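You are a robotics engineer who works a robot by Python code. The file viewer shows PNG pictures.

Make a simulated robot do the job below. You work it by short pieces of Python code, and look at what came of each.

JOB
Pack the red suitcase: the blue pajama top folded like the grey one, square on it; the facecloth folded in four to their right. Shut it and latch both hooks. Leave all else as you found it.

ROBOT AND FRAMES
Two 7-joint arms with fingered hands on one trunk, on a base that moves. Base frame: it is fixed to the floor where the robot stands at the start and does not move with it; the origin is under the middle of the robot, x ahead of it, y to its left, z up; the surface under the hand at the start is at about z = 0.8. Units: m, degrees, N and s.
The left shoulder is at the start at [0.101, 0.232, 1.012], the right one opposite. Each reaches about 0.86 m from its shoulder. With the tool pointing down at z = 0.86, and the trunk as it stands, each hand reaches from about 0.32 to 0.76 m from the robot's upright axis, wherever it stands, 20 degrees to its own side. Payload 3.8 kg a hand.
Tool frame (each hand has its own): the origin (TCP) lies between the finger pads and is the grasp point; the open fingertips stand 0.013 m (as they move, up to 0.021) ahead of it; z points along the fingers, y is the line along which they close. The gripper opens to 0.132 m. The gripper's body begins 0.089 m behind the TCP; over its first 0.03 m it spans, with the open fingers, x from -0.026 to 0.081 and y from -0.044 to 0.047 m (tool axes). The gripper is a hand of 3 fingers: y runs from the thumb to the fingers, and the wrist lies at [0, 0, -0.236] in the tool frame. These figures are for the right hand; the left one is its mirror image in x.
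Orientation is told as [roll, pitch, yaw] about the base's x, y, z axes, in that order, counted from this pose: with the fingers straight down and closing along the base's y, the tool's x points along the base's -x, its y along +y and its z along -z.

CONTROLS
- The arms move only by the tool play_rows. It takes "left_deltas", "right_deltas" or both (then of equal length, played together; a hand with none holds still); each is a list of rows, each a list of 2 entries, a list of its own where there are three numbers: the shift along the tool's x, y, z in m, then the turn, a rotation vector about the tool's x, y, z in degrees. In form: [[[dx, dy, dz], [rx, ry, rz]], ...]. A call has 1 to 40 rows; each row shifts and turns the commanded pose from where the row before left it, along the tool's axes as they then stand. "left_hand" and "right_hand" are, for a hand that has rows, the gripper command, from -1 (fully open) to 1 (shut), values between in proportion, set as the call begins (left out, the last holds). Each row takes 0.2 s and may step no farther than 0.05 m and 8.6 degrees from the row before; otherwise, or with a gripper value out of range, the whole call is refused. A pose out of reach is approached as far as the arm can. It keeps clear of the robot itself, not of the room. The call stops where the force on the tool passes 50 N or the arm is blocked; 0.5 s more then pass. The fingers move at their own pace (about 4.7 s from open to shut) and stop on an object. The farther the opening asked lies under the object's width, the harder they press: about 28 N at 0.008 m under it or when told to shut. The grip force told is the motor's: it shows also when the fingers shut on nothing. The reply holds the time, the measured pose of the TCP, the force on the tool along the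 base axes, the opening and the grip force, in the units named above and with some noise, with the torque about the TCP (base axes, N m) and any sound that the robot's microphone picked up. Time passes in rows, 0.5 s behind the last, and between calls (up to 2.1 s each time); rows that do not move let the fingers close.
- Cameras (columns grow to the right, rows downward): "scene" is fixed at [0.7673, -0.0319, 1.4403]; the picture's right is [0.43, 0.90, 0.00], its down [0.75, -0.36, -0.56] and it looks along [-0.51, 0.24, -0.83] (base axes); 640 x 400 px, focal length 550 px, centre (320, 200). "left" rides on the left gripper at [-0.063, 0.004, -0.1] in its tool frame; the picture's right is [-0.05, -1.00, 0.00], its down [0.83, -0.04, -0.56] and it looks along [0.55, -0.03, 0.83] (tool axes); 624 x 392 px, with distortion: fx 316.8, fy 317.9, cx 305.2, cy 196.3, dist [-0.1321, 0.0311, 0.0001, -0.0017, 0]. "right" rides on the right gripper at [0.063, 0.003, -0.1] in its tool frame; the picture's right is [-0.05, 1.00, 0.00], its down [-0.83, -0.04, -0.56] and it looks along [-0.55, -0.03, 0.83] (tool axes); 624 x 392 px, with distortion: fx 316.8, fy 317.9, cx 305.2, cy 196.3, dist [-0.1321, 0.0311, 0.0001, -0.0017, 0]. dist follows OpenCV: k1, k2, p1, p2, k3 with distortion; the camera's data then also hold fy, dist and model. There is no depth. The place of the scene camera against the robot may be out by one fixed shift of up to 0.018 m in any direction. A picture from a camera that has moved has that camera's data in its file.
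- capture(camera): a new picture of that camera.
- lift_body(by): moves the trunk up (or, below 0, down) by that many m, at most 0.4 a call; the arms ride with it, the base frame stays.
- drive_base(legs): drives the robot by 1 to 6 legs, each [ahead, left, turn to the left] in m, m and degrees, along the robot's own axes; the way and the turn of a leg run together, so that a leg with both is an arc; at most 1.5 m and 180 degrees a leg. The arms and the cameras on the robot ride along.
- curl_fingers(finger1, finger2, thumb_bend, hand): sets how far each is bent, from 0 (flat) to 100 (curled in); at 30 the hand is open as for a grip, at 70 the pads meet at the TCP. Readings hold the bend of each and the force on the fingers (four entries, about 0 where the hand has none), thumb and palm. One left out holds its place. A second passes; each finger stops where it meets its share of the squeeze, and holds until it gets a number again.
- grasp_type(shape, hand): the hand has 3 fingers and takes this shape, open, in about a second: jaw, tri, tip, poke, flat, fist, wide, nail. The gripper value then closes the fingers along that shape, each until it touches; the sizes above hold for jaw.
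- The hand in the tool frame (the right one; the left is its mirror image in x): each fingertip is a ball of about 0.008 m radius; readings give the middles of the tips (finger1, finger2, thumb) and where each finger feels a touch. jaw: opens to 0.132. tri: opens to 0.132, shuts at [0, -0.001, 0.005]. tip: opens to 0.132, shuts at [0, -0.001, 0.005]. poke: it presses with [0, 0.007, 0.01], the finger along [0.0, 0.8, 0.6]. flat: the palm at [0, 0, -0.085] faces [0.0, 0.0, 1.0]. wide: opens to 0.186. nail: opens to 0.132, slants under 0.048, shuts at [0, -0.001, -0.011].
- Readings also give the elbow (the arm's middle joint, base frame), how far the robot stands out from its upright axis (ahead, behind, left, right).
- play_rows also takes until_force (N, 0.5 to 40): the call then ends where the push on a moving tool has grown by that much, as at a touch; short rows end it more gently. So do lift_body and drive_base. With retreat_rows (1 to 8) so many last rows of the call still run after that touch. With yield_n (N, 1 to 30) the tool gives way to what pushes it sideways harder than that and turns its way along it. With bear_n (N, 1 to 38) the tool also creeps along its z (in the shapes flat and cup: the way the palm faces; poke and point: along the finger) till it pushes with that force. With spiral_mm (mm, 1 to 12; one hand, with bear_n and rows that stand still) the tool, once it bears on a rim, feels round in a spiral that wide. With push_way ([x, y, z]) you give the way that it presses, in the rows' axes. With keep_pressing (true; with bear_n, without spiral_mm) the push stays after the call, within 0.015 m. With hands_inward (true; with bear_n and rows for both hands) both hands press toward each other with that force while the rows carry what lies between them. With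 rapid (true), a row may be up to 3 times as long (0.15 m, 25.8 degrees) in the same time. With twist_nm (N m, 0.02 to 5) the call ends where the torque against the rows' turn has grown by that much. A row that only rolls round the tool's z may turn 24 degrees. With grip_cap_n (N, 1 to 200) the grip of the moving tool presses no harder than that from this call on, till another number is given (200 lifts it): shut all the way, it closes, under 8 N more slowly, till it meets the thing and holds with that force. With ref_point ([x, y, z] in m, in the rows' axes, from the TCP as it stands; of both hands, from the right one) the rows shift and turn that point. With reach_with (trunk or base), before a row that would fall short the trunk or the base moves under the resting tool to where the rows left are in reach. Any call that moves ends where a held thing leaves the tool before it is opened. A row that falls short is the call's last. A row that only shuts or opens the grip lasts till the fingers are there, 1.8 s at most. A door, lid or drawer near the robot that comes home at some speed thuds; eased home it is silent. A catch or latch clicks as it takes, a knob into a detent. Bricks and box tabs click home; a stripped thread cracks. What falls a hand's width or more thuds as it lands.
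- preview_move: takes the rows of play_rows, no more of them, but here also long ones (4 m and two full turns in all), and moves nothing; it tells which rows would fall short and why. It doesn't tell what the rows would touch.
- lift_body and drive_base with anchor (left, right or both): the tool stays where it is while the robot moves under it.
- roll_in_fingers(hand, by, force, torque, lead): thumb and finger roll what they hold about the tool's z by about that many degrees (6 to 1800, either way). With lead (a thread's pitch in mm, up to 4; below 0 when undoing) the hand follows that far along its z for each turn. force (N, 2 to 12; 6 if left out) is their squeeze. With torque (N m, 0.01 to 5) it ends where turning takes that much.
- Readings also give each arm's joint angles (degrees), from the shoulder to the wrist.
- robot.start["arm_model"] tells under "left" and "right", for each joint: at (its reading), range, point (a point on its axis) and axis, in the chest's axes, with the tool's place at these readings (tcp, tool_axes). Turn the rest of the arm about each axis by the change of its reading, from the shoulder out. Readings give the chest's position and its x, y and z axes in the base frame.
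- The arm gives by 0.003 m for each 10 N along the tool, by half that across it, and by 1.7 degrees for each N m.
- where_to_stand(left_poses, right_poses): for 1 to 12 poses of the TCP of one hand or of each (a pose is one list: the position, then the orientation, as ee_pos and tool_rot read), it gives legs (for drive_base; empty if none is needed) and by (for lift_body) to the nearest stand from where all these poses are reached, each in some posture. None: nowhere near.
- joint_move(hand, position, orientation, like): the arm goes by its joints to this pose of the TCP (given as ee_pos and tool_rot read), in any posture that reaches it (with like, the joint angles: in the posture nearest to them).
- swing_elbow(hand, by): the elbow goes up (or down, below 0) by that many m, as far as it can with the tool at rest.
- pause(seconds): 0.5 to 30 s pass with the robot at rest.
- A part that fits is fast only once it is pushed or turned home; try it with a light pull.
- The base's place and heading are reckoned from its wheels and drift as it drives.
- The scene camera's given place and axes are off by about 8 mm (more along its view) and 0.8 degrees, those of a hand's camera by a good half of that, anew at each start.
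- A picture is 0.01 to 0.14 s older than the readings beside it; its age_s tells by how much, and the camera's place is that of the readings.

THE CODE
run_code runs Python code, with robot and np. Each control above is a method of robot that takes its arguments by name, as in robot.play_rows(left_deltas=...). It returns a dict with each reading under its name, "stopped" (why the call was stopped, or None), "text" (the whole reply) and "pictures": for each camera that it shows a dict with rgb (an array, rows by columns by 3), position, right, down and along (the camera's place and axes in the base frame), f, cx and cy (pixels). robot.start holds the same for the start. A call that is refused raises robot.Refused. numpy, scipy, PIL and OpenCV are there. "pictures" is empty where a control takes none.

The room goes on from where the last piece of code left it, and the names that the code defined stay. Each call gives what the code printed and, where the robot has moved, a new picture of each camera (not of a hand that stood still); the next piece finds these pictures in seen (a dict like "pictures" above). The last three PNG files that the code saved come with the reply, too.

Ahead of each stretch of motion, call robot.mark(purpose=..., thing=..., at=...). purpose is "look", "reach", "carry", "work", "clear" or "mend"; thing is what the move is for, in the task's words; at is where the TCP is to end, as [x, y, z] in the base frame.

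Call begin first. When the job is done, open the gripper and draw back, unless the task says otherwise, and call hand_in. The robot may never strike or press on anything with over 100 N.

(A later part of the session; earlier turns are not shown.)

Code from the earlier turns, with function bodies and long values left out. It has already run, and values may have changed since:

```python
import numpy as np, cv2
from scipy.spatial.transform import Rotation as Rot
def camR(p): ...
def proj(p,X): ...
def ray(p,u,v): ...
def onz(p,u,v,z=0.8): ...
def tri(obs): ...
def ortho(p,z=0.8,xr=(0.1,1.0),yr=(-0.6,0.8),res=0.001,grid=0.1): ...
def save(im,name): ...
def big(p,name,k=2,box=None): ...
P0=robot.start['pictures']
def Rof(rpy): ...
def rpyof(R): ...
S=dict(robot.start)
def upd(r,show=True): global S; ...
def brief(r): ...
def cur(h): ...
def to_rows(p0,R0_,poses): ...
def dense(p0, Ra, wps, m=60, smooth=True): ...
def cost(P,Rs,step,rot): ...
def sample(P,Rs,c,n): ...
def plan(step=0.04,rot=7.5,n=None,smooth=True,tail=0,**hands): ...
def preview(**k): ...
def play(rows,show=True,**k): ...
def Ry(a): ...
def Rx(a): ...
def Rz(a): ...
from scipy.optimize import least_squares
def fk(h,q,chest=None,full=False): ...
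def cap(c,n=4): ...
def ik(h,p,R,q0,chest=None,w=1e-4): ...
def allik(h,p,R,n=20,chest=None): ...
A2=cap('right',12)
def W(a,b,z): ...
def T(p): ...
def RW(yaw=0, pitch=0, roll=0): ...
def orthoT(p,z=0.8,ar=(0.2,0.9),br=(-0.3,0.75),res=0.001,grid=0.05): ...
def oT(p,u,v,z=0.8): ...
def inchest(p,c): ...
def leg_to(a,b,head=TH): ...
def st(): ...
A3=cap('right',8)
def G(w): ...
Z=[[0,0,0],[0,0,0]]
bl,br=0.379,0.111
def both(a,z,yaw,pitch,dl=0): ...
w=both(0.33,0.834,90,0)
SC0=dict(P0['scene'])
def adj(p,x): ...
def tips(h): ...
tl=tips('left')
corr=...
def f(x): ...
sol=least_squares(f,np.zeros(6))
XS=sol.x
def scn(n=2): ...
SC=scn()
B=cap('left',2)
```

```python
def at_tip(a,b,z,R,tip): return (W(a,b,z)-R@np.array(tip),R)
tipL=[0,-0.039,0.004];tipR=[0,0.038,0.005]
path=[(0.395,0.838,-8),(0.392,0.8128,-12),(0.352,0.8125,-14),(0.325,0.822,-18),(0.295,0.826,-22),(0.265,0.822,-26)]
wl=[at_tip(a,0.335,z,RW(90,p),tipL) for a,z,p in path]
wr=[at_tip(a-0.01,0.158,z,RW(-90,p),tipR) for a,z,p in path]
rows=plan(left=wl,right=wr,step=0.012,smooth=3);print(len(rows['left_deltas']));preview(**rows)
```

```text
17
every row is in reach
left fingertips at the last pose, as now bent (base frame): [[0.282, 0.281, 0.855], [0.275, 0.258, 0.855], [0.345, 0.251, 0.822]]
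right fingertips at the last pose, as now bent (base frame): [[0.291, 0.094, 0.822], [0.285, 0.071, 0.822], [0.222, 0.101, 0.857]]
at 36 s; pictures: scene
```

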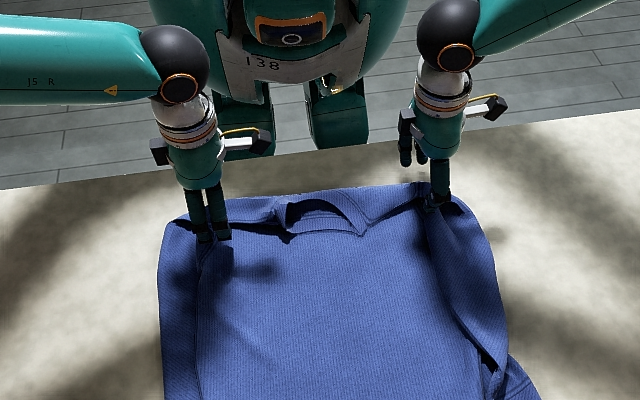

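```python
robot.mark(purpose='work',thing='brush the collar of the blue pajama top flat',at=wr[-1][0].tolist())
rows=plan(left=wl[:4],right=wr[:4],step=0.012,smooth=3)
r=play(rows);st()
```

```text
t 39.3 stopped: None
  left [0.3684, 0.2449, 0.8381] [18.2, 0.2, 74.4] F [0.1, -0.7, -0.2] w 0.0601 g 0.0 q [127.2, 51.4, -113.8, 131.7, -70.0, 52.6, 88.9]
  right [0.3125, 0.0763, 0.8387] [-18.4, -0.3, -105.6] F [0.1, -0.2, -0.1] w 0.0599 g 0.1 q [111.5, 52.5, -95.5, 132.0, 103.0, -67.2, 96.5]
   left joints allow a turn about the tool's z of: [270.0, -130.0] | right joints allow a turn about the tool's z of: [120.0, -270.0]
base [0.0246 0.2407] 0.0 chest [0.0502 0.2418 1.1185]
left [0.2884 0.3355 0.8381] [18.2  0.2 90.1] F [ 0.3 -0.6 -0.2] w 0.0601
right [0.2802 0.158  0.8387] [-18.4  -0.3 -89.9] F [ 0.2 -0.2 -0.1] w 0.0599
at 39 s; pictures: scene, right, left
```

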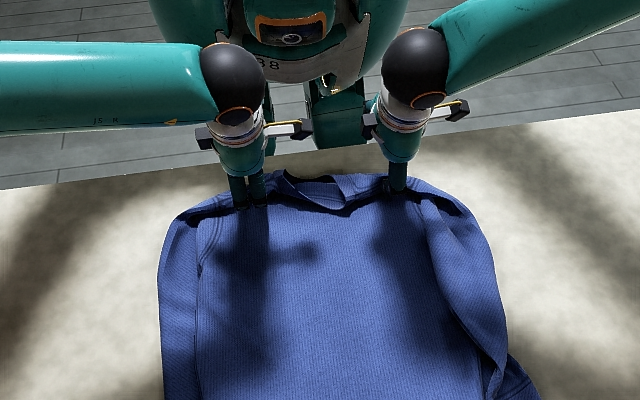

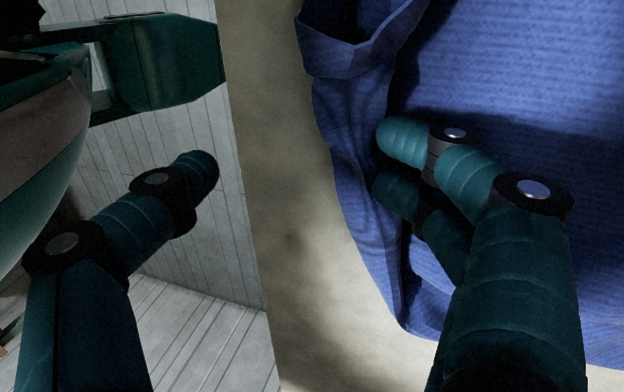

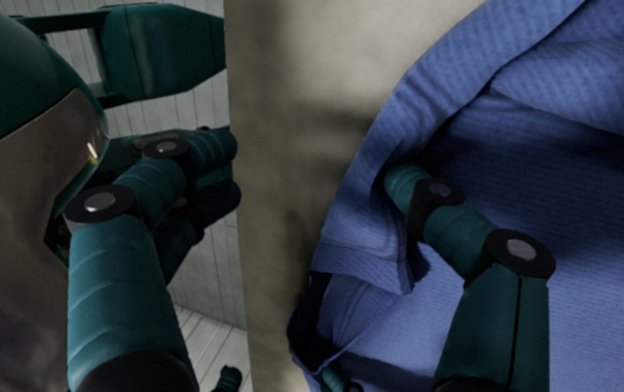

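```python
path2=[(0.295,0.821,-22),(0.27,0.817,-26),(0.252,0.816,-28)]
wl=[at_tip(a,0.335,z,RW(90,p),tipL) for a,z,p in path2]
wr=[at_tip(a-0.005,0.158,z,RW(-90,p),tipR) for a,z,p in path2]
rows=plan(left=wl,right=wr,step=0.014,smooth=3)
r=play(rows);st()
```

```text
t 41.1 stopped: None
  left [0.3026, 0.2628, 0.8382] [27.7, -0.1, 74.3] F [0.0, -0.7, -0.2] w 0.0601 g 0.1 q [125.7, 49.2, -113.6, 136.7, -64.6, 49.8, 90.6]
  right [0.2503, 0.0942, 0.8377] [-28.0, 0.1, -105.7] F [0.1, -0.2, 0.1] w 0.0599 g 0.0 q [109.1, 51.1, -95.6, 136.6, 107.8, -64.2, 99.1]
   left joints allow a turn about the tool's z of: [270.0, -140.0] | right joints allow a turn about the tool's z of: [120.0, -270.0]
base [0.0246 0.2407] 0.0 chest [0.0517 0.2416 1.1148]
left [0.2202 0.3349 0.8382] [27.7 -0.1 90. ] F [ 0.2 -0.7 -0.2] w 0.0601
right [0.2155 0.1584 0.8377] [-28.    0.1 -90. ] F [ 0.2 -0.2  0.1] w 0.0599
at 41 s; pictures: scene, right, left
```

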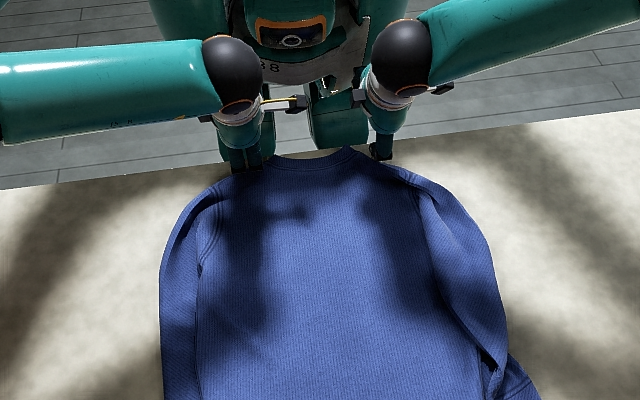

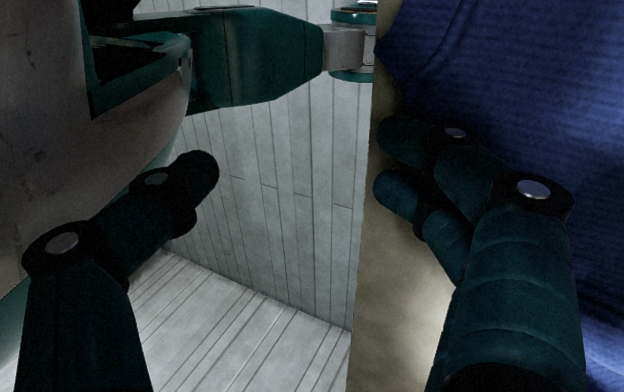

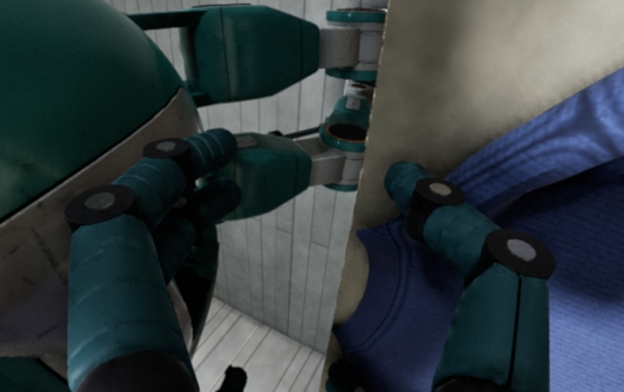

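```python
robot.mark(purpose='reach',thing='cuffs of the blue pajama top',at=W(0.62,0.06,0.82).tolist())
wl=[(W(0.235,0.34,0.875),RW(90,-25)),(W(0.40,0.41,0.95),RW(90,-8)),(W(0.57,0.44,0.95),RW(90,0))]
wr=[(W(0.23,0.15,0.875),RW(-90,-25)),(W(0.40,0.09,0.95),RW(-90,-8)),(W(0.57,0.07,0.95),RW(-90,0))]
r=play(plan(left=wl,right=wr,smooth=20),left_hand=G(0.032),right_hand=G(0.032));st()
SC=scn();A=cap('right',3);B=cap('left',3)
save(orthoT(A,z=0.805,ar=(0.35,0.8),br=(-0.15,0.2),res=0.0005,grid=0.02),'a.png')
save(orthoT(B,z=0.805,ar=(0.35,0.8),br=(0.1,0.55),res=0.0005,grid=0.02),'b.png')
save(orthoT(SC,z=0.805,ar=(0.22,0.64),br=(-0.02,0.52),res=0.0005,grid=0.02),'c.png')
```

```text
t 43.9 stopped: None
  left [0.6675, 0.2692, 0.9494] [0.4, -0.1, 74.1] F [-0.2, -0.6, 0.0] w 0.032 g 0.1 q [130.5, 62.5, -108.7, 90.1, -65.0, 74.3, 46.0]
  right [0.567, -0.0879, 0.9508] [-0.2, 0.1, -105.9] F [0.0, -0.1, 0.1] w 0.0313 g 0.1 q [119.0, 61.0, -89.6, 89.6, 106.0, -83.4, 52.6]
   left joints allow a turn about the tool's z of: [220.0, -140.0] | right joints allow a turn about the tool's z of: [120.0, -220.0]
base [0.0245 0.2407] 0.0 chest [0.0501 0.2418 1.1174]
left [0.5698 0.4398 0.9494] [ 0.4 -0.1 89.8] F [-0.  -0.6  0. ] w 0.032
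right [0.5696 0.0688 0.9508] [ -0.2   0.1 -90.2] F [ 0.  -0.1  0.1] w 0.0313
at 44 s; pictures: scene, right, left, a.png, b.png, c.png
```

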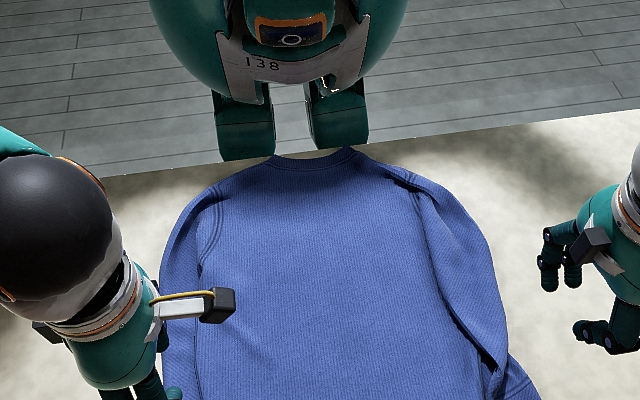

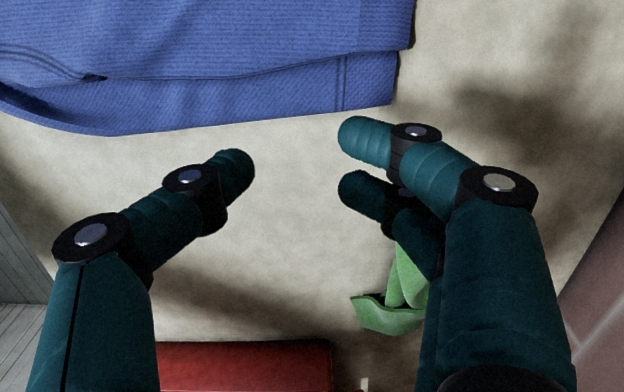

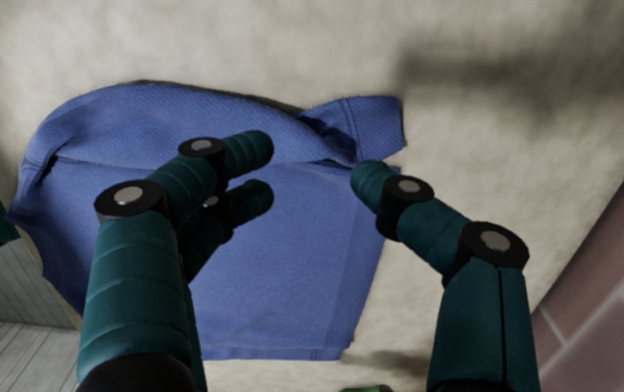

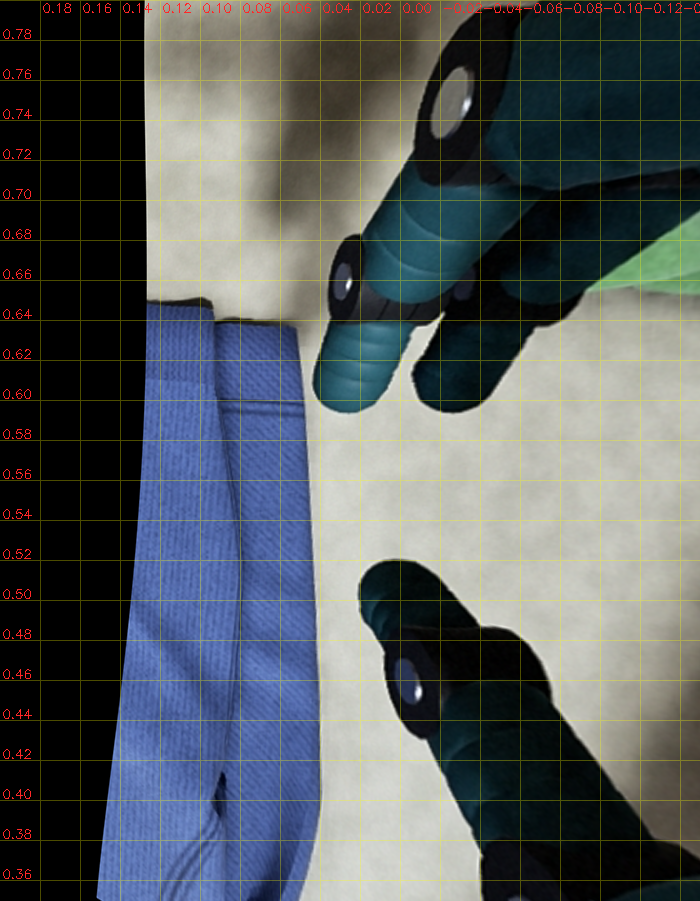

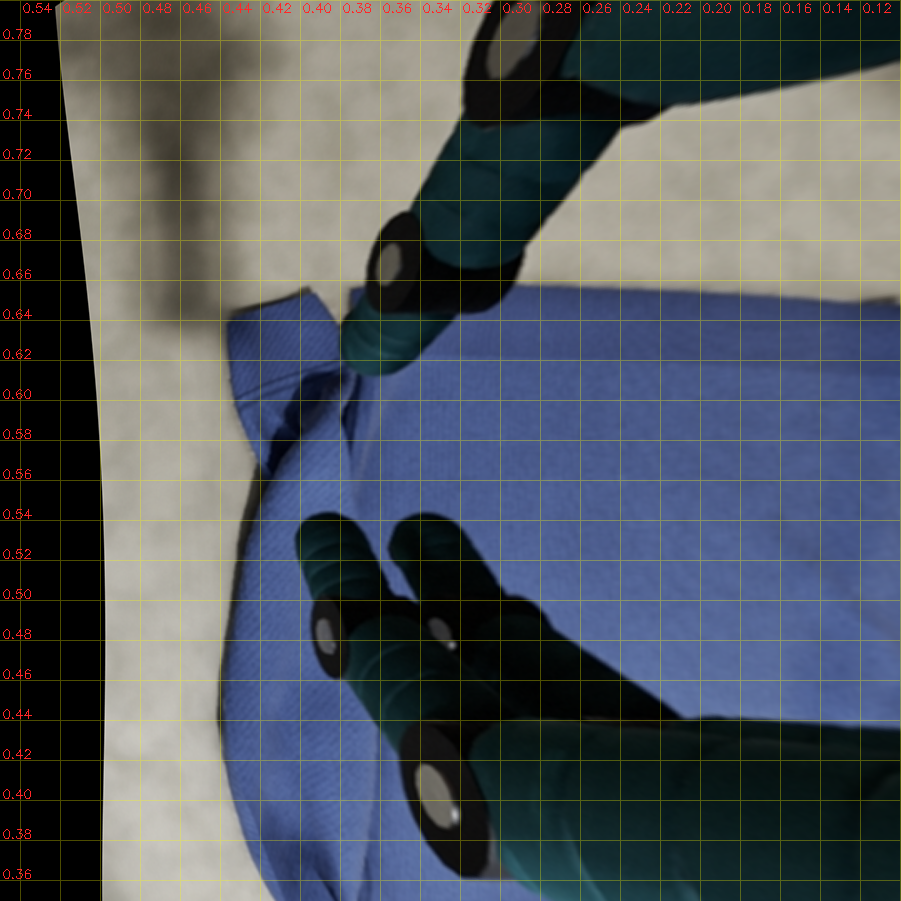

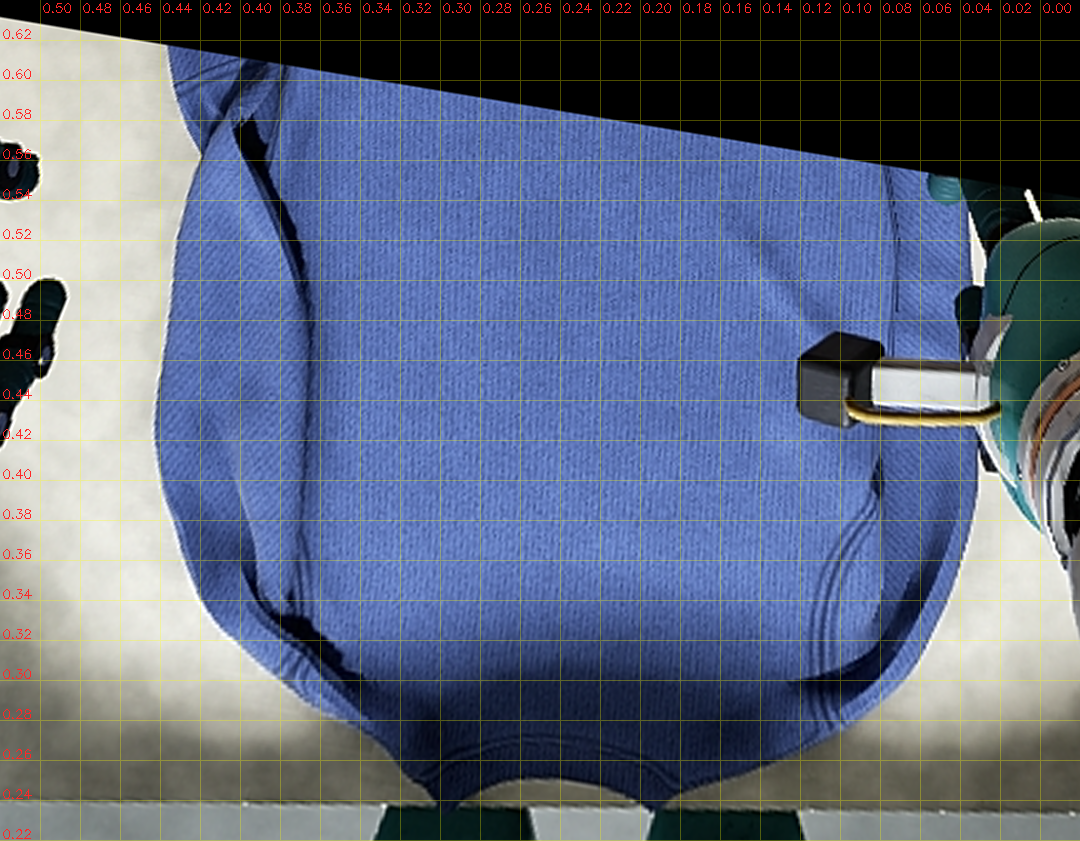

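```python
big(B,'a.png',7,(270,70,440,190))
def touch(hs,N=3.5,maxit=3):
    for i in range(maxit):
        need=[h for h in hs if S[h+'_contact_force'][2]<N*0.55]
        if not need: break
        upd(robot.play_rows(**{h+'_deltas':[Z]*3 for h in hs},bear_n=N),False)
def shut(hs,N=3.5):
    return upd(robot.play_rows(**{h+'_deltas':[Z]*2 for h in hs},bear_n=N,**{h+'_hand':1 for h in hs}),False)
wl=[(W(0.622,0.413,0.86),RW(108)),(W(0.626,0.412,0.8155),RW(108))]
wr=[(W(0.612,0.068,0.86),RW(-90)),(W(0.614,0.068,0.8155),RW(-90))]
r=play(plan(left=wl,right=wr,step=0.025,smooth=8),show=False,left_hand=G(0.025),right_hand=G(0.025));st()
touch(['left','right']);st()
```

```text
base [0.0246 0.2407] 0.0 chest [0.0497 0.2415 1.1183]
left [0.6271 0.4113 0.8161] [ -0.2   0.4 108.3] F [-0.7 -0.3  2.5] w 0.0247
right [0.6154 0.0681 0.8165] [  0.5  -0.1 -89.7] F [ 0.3 -0.2  1.8] w 0.0238
base [0.0246 0.2406] 0.0 chest [0.0498 0.2415 1.1183]
left [0.6269 0.4114 0.8159] [ -0.2   0.4 108.3] F [ 0.1 -0.1  3.7] w 0.0248
right [0.6152 0.0682 0.8157] [  0.6  -0.  -89.8] F [ 0.3 -0.2  4.3] w 0.0247
at 47 s; pictures: scene, right, left, a.png
```

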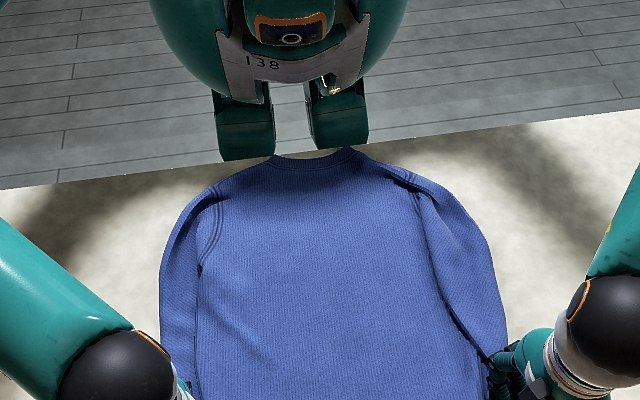

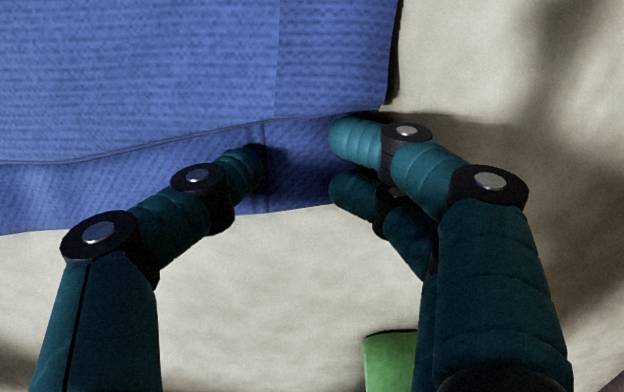

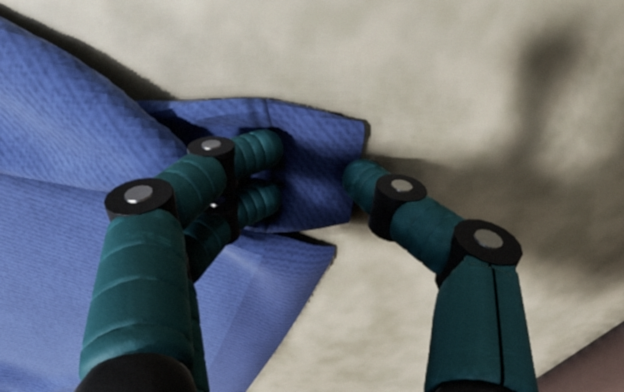

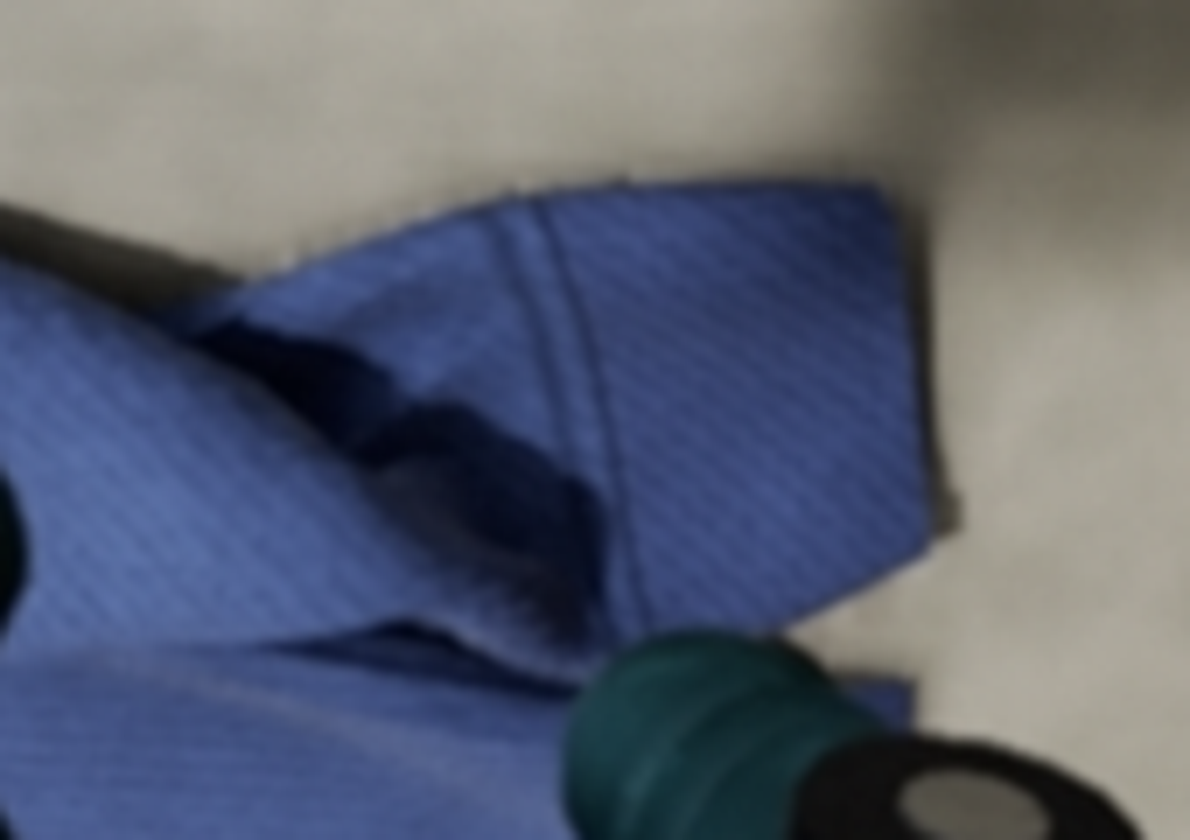

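```python
robot.mark(purpose='work',thing='spread the sleeves of the blue pajama top',at=W(0.527,-0.137,0.825).tolist())
shut(['left','right'])
wl=[];wr=[]
for f_,z in [(0.08,0.826),(0.33,0.828),(0.66,0.828),(1.0,0.824)]:
    al=np.radians(4+(43-4)*f_);ar=np.radians(4.5+(44-4.5)*f_)
    wl.append((W(0.29+0.340*np.cos(al),0.389+0.340*np.sin(al),z),RW(108+33*f_)))
    wr.append((W(0.285+0.338*np.cos(ar),0.095-0.338*np.sin(ar),z),RW(-90-51*f_)))
r=play(plan(left=wl,right=wr,step=0.025,smooth=8));st()
SC=scn();save(orthoT(SC,z=0.803,ar=(0.22,0.66),br=(-0.22,0.7),res=0.0007,grid=0.05),'c.png')
```

```text
t 51.7 stopped: None
  left [0.6867, 0.4524, 0.8246] [-0.2, -0.4, 125.0] F [-0.2, -0.9, -0.3] w 0.0 g 28.2 q [119.6, 79.0, -121.9, 92.7, -71.3, 57.8, 78.6]
  right [0.47, -0.2775, 0.8227] [-0.1, 0.1, -157.0] F [-0.1, 0.4, 0.4] w 0.0 g 28.2 q [100.8, 84.1, -95.5, 95.7, 98.8, -67.0, 82.6]
   left joints allow a turn about the tool's z of: [250.0, -100.0] | right joints allow a turn about the tool's z of: [90.0, -250.0]
base [0.0246 0.2406] 0.0 chest [0.0504 0.2415 1.1183]
left [0.5387 0.6213 0.8246] [ -0.2  -0.4 140.7] F [ 0.1 -0.9 -0.3] w 0.0
right [ 0.5276 -0.14    0.8227] [  -0.1    0.1 -141.3] F [-0.2  0.4  0.4] w 0.0
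at 52 s; pictures: scene, right, left, c.png
```

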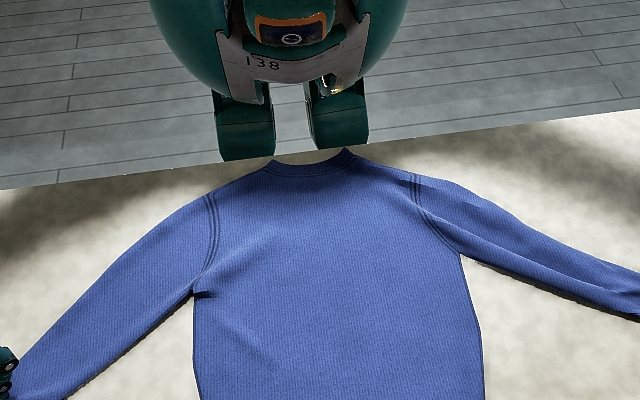

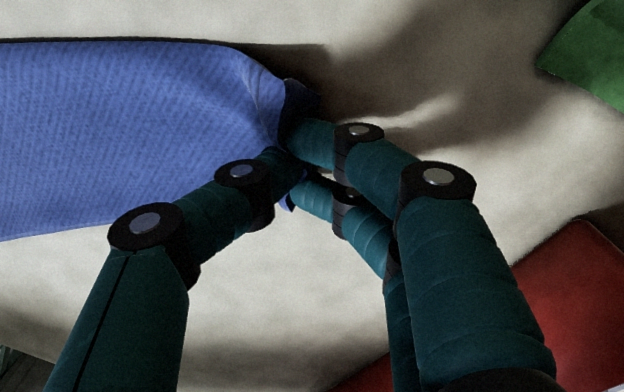

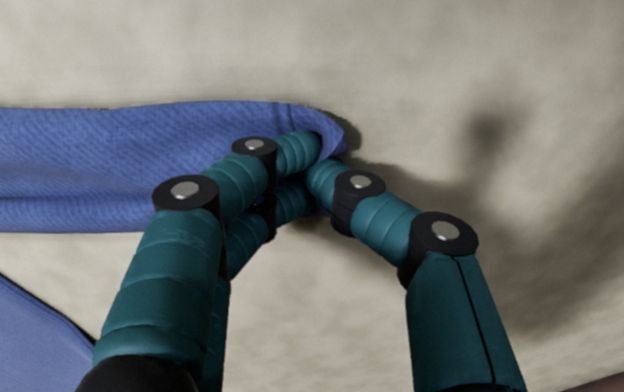

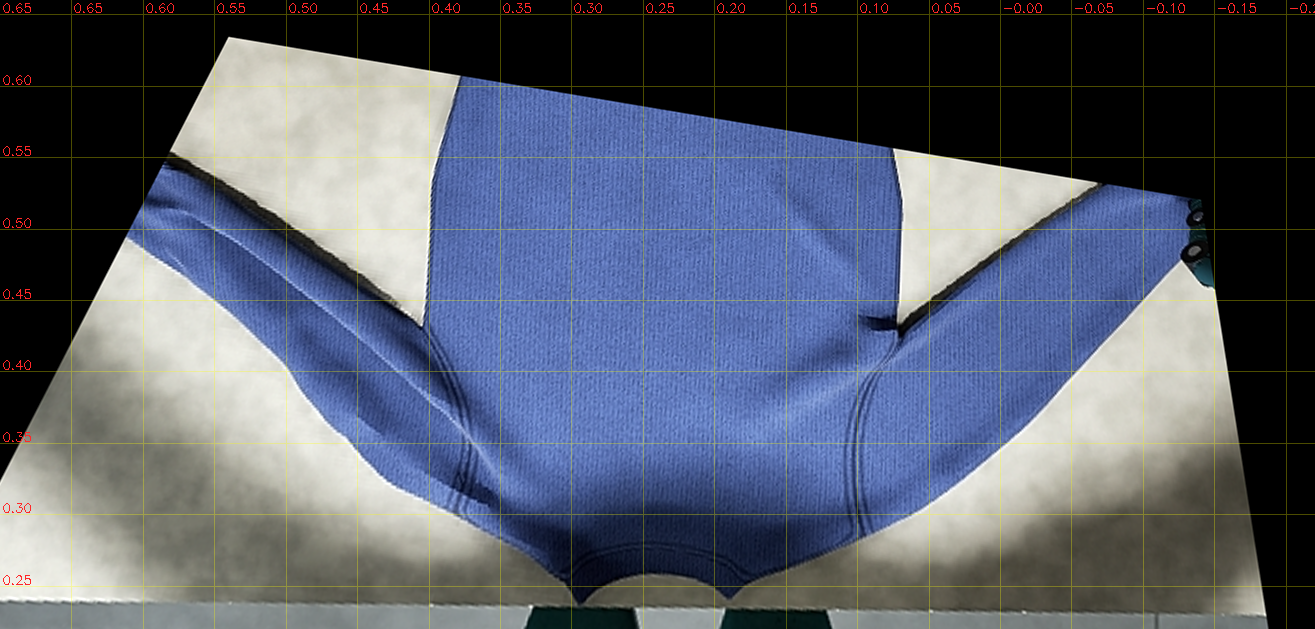

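```python
def arc(p0,p1,h,n=6,R0_=None,R1_=None):
    out=[]
    rv=Rot.from_matrix(R1_@R0_.T).as_rotvec()
    for i in range(1,n+1):
        th=np.pi*i/n;f_=0.5*(1-np.cos(th))*0.7+0.3*i/n
        p=np.array(p0)+(np.array(p1)-np.array(p0))*f_;p[2]+=h*np.sin(th)
        out.append((p,Rot.from_rotvec(rv*f_).as_matrix()@R0_))
    return out
tgt=W(0.582,0.232,0.828)
robot.mark(purpose='work',thing='fold the right sleeve of the blue pajama top in',at=tgt.tolist())
p,R=cur('right')
r=play(plan(right=arc(p,tgt,0.125,8,R,RW(-135)),step=0.03,smooth=6));st()
```

```text
t 55.9 stopped: None
  left [0.6871, 0.4519, 0.8244] [-0.1, -0.3, 125.0] F [-0.5, -0.6, -0.3] w 0.0 g 27.7 q [119.7, 79.0, -121.7, 92.5, -71.1, 58.0, 78.5]
  right [0.6227, 0.0662, 0.8274] [0.2, -0.3, -150.5] F [-0.1, -0.5, 0.8] w 0.0 g 28.2 q [112.5, 31.4, -92.9, 70.9, 99.9, -74.4, 106.5]
   right joints allow a turn about the tool's z of: [70.0, -270.0]
base [0.0246 0.2407] 0.0 chest [0.0504 0.2417 1.1178]
left [0.5392 0.621  0.8244] [ -0.1  -0.3 140.7] F [-0.3 -0.7 -0.3] w 0.0
right [0.5816 0.2322 0.8274] [   0.2   -0.3 -134.8] F [ 0.  -0.5  0.8] w 0.0
at 56 s; pictures: scene, right
```

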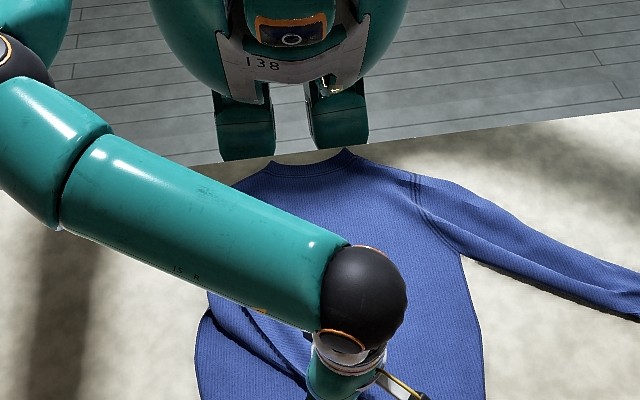

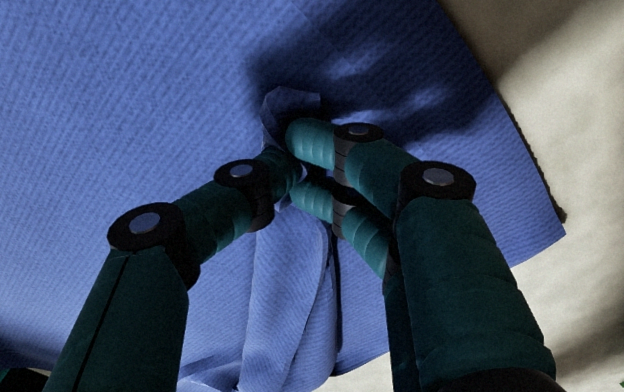

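```python
robot.mark(purpose='clear',thing='right sleeve',at=W(0.60,0.06,0.92).tolist())
r=upd(robot.play_rows(right_deltas=[Z],right_hand=G(0.03)),False)
r=play(plan(right=[(W(0.582,0.228,0.875),RW(-130)),(W(0.60,0.05,0.93),RW(-90))],smooth=12));st()
SC=scn();save(orthoT(SC,z=0.805,ar=(0.22,0.66),br=(-0.02,0.6),res=0.0006,grid=0.05),'c.png')
```

```text
t 59.1 stopped: None
  left [0.6868, 0.452, 0.8243] [0.0, -0.3, 125.0] F [-0.4, -0.8, 0.0] w 0.0 g 27.9 q [119.8, 79.1, -121.7, 92.6, -71.1, 58.0, 78.5]
  right [0.5914, -0.1152, 0.9306] [0.0, -0.2, -105.7] F [0.1, 0.2, 0.1] w 0.0293 g 0.0 q [114.4, 59.1, -86.9, 82.1, 102.7, -84.3, 46.6]
   right joints allow a turn about the tool's z of: [130.0, -220.0]
base [0.0246 0.2406] 0.0 chest [0.0507 0.2414 1.1173]
left [0.5389 0.621  0.8243] [  0.   -0.3 140.7] F [-0.2 -0.9  0. ] w 0.0
right [0.6005 0.0491 0.9306] [  0.   -0.2 -90. ] F [0.  0.2 0.1] w 0.0293
at 59 s; pictures: scene, right, c.png
```

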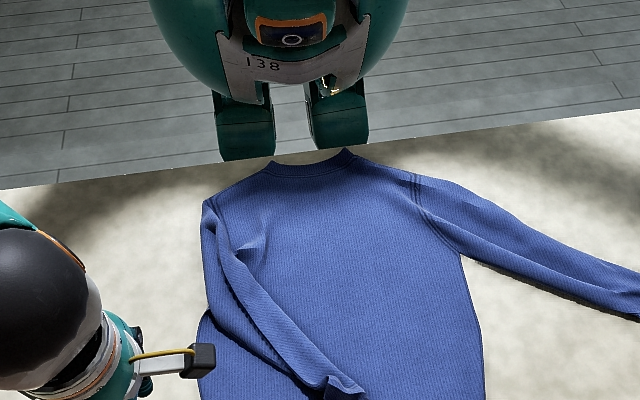

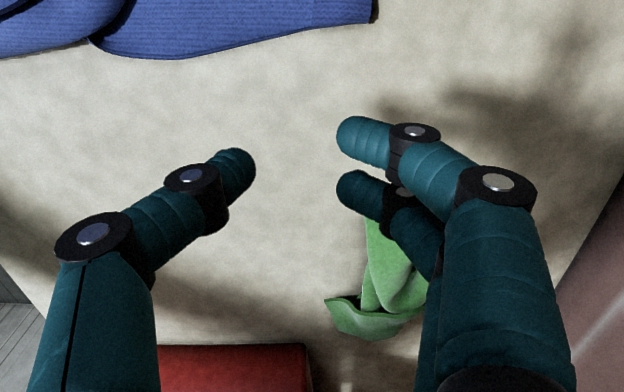

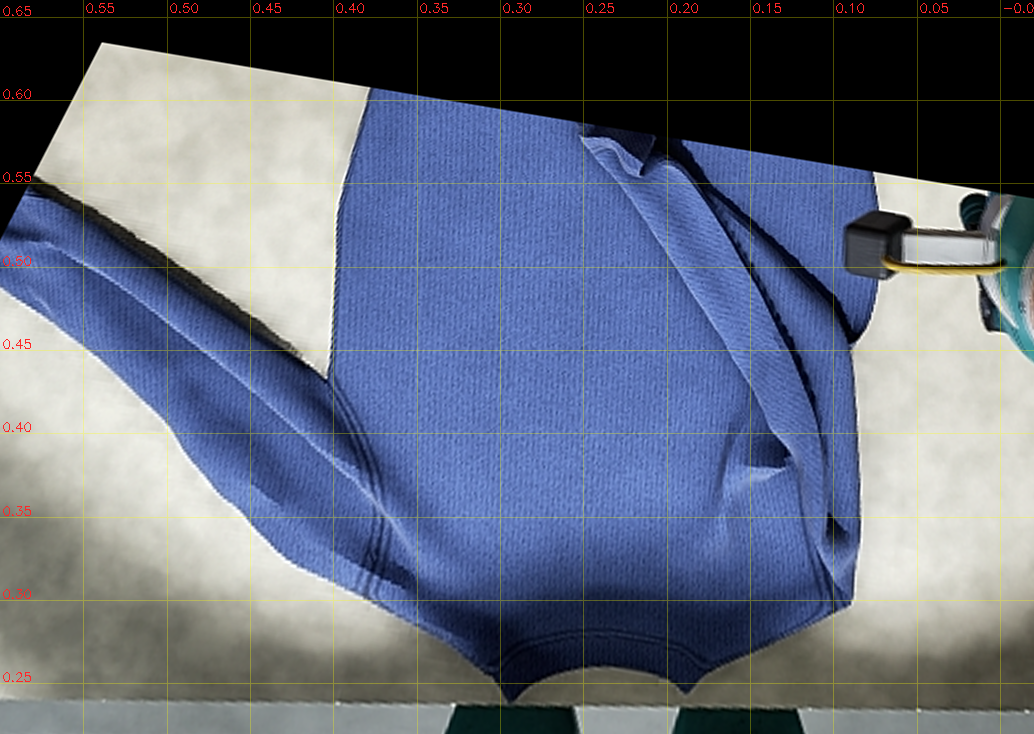

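```python
tgt=W(0.580,0.252,0.83)
robot.mark(purpose='work',thing='fold the left sleeve of the blue pajama top in',at=tgt.tolist())
p,R=cur('left')
rows=plan(left=arc(p,tgt,0.13,8,R,RW(195)),step=0.03,smooth=6)
r=preview(**rows)
if 'every row' in r['text']:
    r=play(rows);st()
```

```text
every row is in reach
left fingertips at the last pose, as now bent (base frame): [[0.616, 0.08, 0.824], [0.64, 0.08, 0.824], [0.628, 0.091, 0.825]]
t 63.1 stopped: None
  left [0.6279, 0.0845, 0.8294] [-0.2, 0.2, 179.5] F [0.0, -0.2, 0.1] w 0.0 g 27.8 q [127.1, 27.7, -118.4, 71.3, -56.5, 59.0, 160.6]
  right [0.5914, -0.1145, 0.9307] [0.0, -0.3, -105.8] F [-0.1, -0.1, 0.1] w 0.0293 g 0.0 q [114.6, 59.1, -86.9, 82.1, 102.7, -84.4, 46.9]
   left joints allow a turn about the tool's z of: [340.0, -30.0]
base [0.0246 0.2406] 0.0 chest [0.0511 0.2416 1.1169]
left [0.5816 0.2513 0.8294] [  -0.2    0.2 -164.8] F [ 0.1 -0.2  0.1] w 0.0
right [0.6003 0.0498 0.9307] [  0.   -0.3 -90.1] F [-0.1 -0.1  0.1] w 0.0293
at 63 s; pictures: scene, left
```

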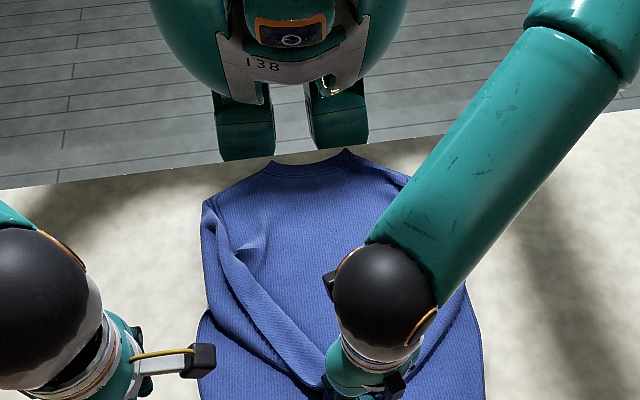

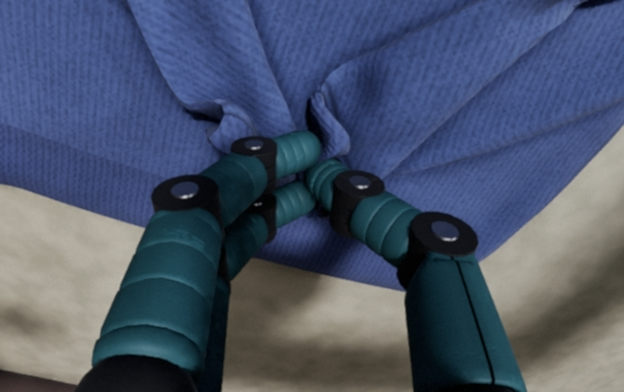

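```python
r=upd(robot.play_rows(left_deltas=[Z],left_hand=G(0.025)),False)
wl=[(W(0.578,0.252,0.87),RW(190)),(W(0.49,0.24,0.92),RW(130)),(W(0.40,0.19,0.92),RW(65)),(W(0.325,0.11,0.885),RW(0))]
wr=[(W(0.62,0.08,0.92),RW(-45)),(W(0.632,0.108,0.885),RW(0))]
rows=plan(left=wl,right=wr,smooth=15,rot=8.3)
r=preview(**rows);print(len(rows['left_deltas']))
if 'every row' in r['text']:
    robot.mark(purpose='reach',thing='right side edge of the blue pajama top',at=W(0.325,0.11,0.82).tolist())
    r=play(rows,right_hand=G(0.025));st()
    SC=scn();A=cap('right',3);B=cap('left',3)
    save(orthoT(A,z=0.803,ar=(0.55,0.75),br=(0.0,0.3),res=0.0003,grid=0.02),'a.png')
    save(orthoT(B,z=0.808,ar=(0.2,0.42),br=(0.0,0.3),res=0.0003,grid=0.02),'b.png')
    save(orthoT(SC,z=0.805,ar=(0.22,0.64),br=(-0.02,0.52),res=0.0005,grid=0.02),'c.png')
```

```text
every row is in reach
left fingertips at the last pose, as now bent (base frame): [[0.36, 0.034, 0.88], [0.337, 0.041, 0.881], [0.337, -0.004, 0.882]]
right fingertips at the last pose, as now bent (base frame): [[0.632, -0.042, 0.88], [0.656, -0.048, 0.879], [0.631, -0.091, 0.88]]
24
t 69.8 stopped: None
  left [0.3429, 0.0177, 0.8858] [-0.1, 0.0, -15.7] F [-0.3, -0.3, -0.2] w 0.0256 g 0.1 q [130.2, 17.1, -91.0, 103.4, -76.7, 69.4, 19.9]
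  right [0.638, -0.0668, 0.8855] [0.2, 0.3, -16.0] F [-0.1, 0.1, -0.1] w 0.0257 g 0.0 q [109.4, 45.6, -83.4, 68.4, 98.2, -83.6, -43.8]
   left joints allow a turn about the tool's z of: [190.0, -190.0] | right joints allow a turn about the tool's z of: [220.0, -120.0]
base [0.0246 0.2406] 0.0 chest [0.0503 0.2414 1.1179]
left [0.3253 0.1098 0.8858] [-0.1  0.  -0. ] F [-0.2 -0.4 -0.2] w 0.0256
right [0.6323 0.1083 0.8855] [ 0.2  0.3 -0.3] F [-0.1  0.1 -0.1] w 0.0257
at 70 s; pictures: scene, right, left, a.png, b.png, c.png
```

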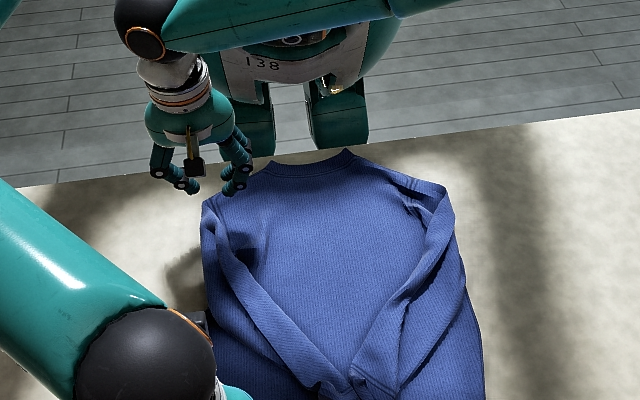

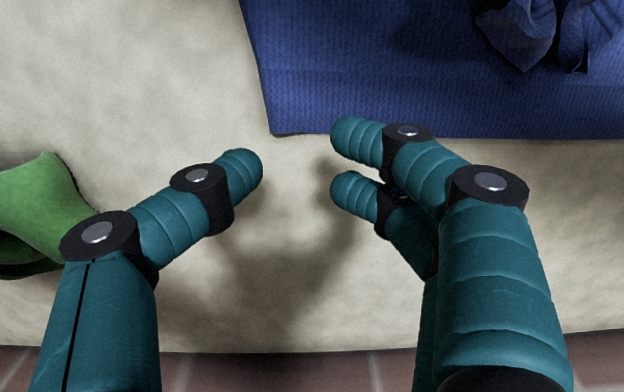

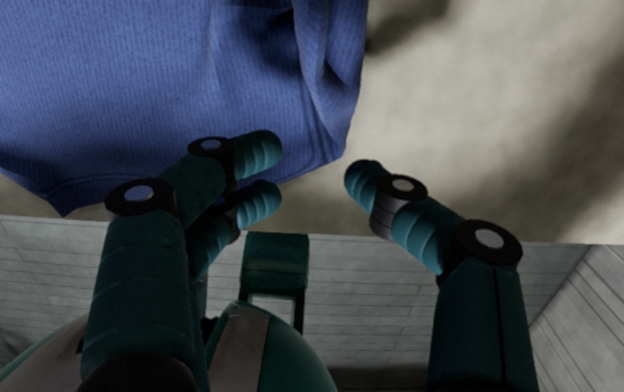

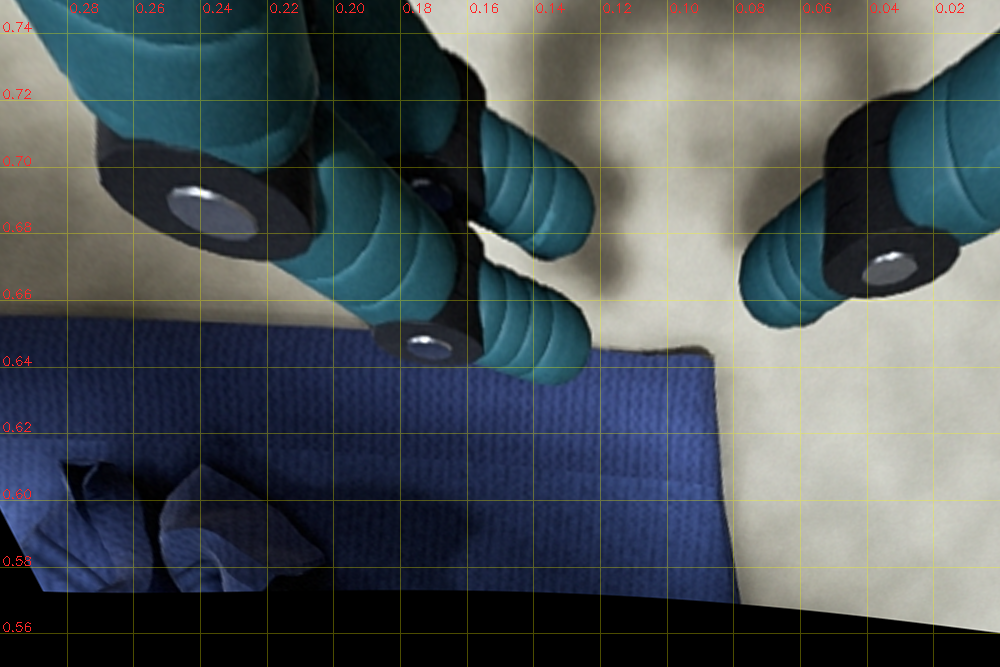

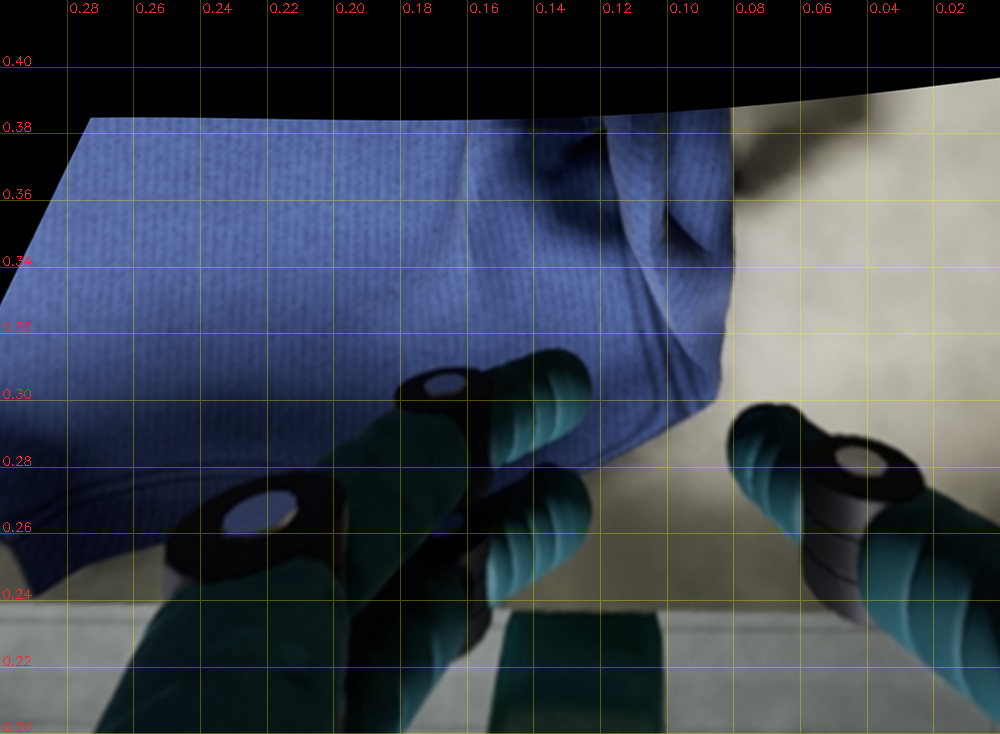

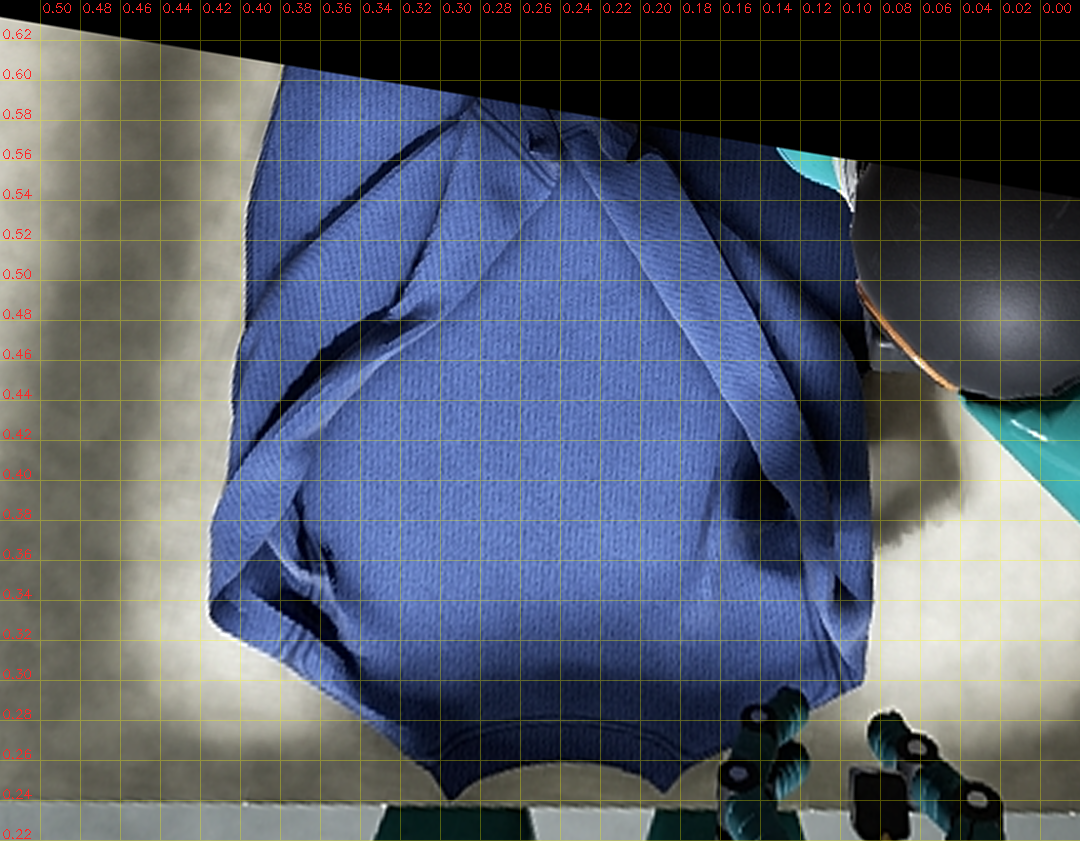

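```python
def shiftp(p,d):
    q=dict(p);q['position']=p['position']+np.array(d);return q
# rim corners seen in both give the offset between the two base stands
for nm,a,b in [('FLrim',(465,9),(256,177)),('BLrim',(422,325),(352,381)),('hemL',(365,258),(304,322)),('hemR',(199,249),(177,339)),('notchR',(196,120),(127,269)),('shL',(367,239),(298,313))]:
    X,e=tri([(A2,*a),(shiftp(A3,W(-0.003,-0.005,0)),*b)]);print(nm,T(X),np.round(e,4))
for z in(0.81,0.82,0.83):
    print(z,[oT(A2,*q,z)[:2] for q in[(365,258),(199,249),(378,80),(197,100),(189,130),(290,76),(290,256)]])
save(orthoT(A2,z=0.818,ar=(0.27,0.62),br=(-0.7,-0.25),res=0.0004,grid=0.02),'a.png')
```

```text
FLrim [ 0.2874 -0.3056  0.8741] [0.0014 0.0014]
BLrim [ 0.5698 -0.2971  0.8823] [0.0014 0.0014]
hemL [ 0.5392 -0.3476  0.8054] [0.0034 0.0034]
hemR [ 0.5228 -0.5407  0.8044] [0.0017 0.0017]
notchR [ 0.3651 -0.504   0.8324] [0.0019 0.0019]
shL [ 0.5096 -0.3474  0.8117] [0.0013 0.0013]
0.81 [array([ 0.5395, -0.3469]), array([ 0.5204, -0.5377]), array([ 0.343 , -0.3456]), array([ 0.3542, -0.5071]), array([ 0.3815, -0.5198]), array([ 0.3376, -0.4222]), array([ 0.5331, -0.4335])]
0.82 [array([ 0.5311, -0.349 ]), array([ 0.5127, -0.5331]), array([ 0.3415, -0.3478]), array([ 0.3523, -0.5036]), array([ 0.3786, -0.5159]), array([ 0.3363, -0.4216]), array([ 0.5249, -0.4326])]
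0.83 [array([ 0.5227, -0.3511]), array([ 0.505 , -0.5285]), array([ 0.34, -0.35]), array([ 0.3504, -0.5001]), array([ 0.3758, -0.5119]), array([ 0.335 , -0.4211]), array([ 0.5168, -0.4317])]
at 70 s; pictures: a.png
```

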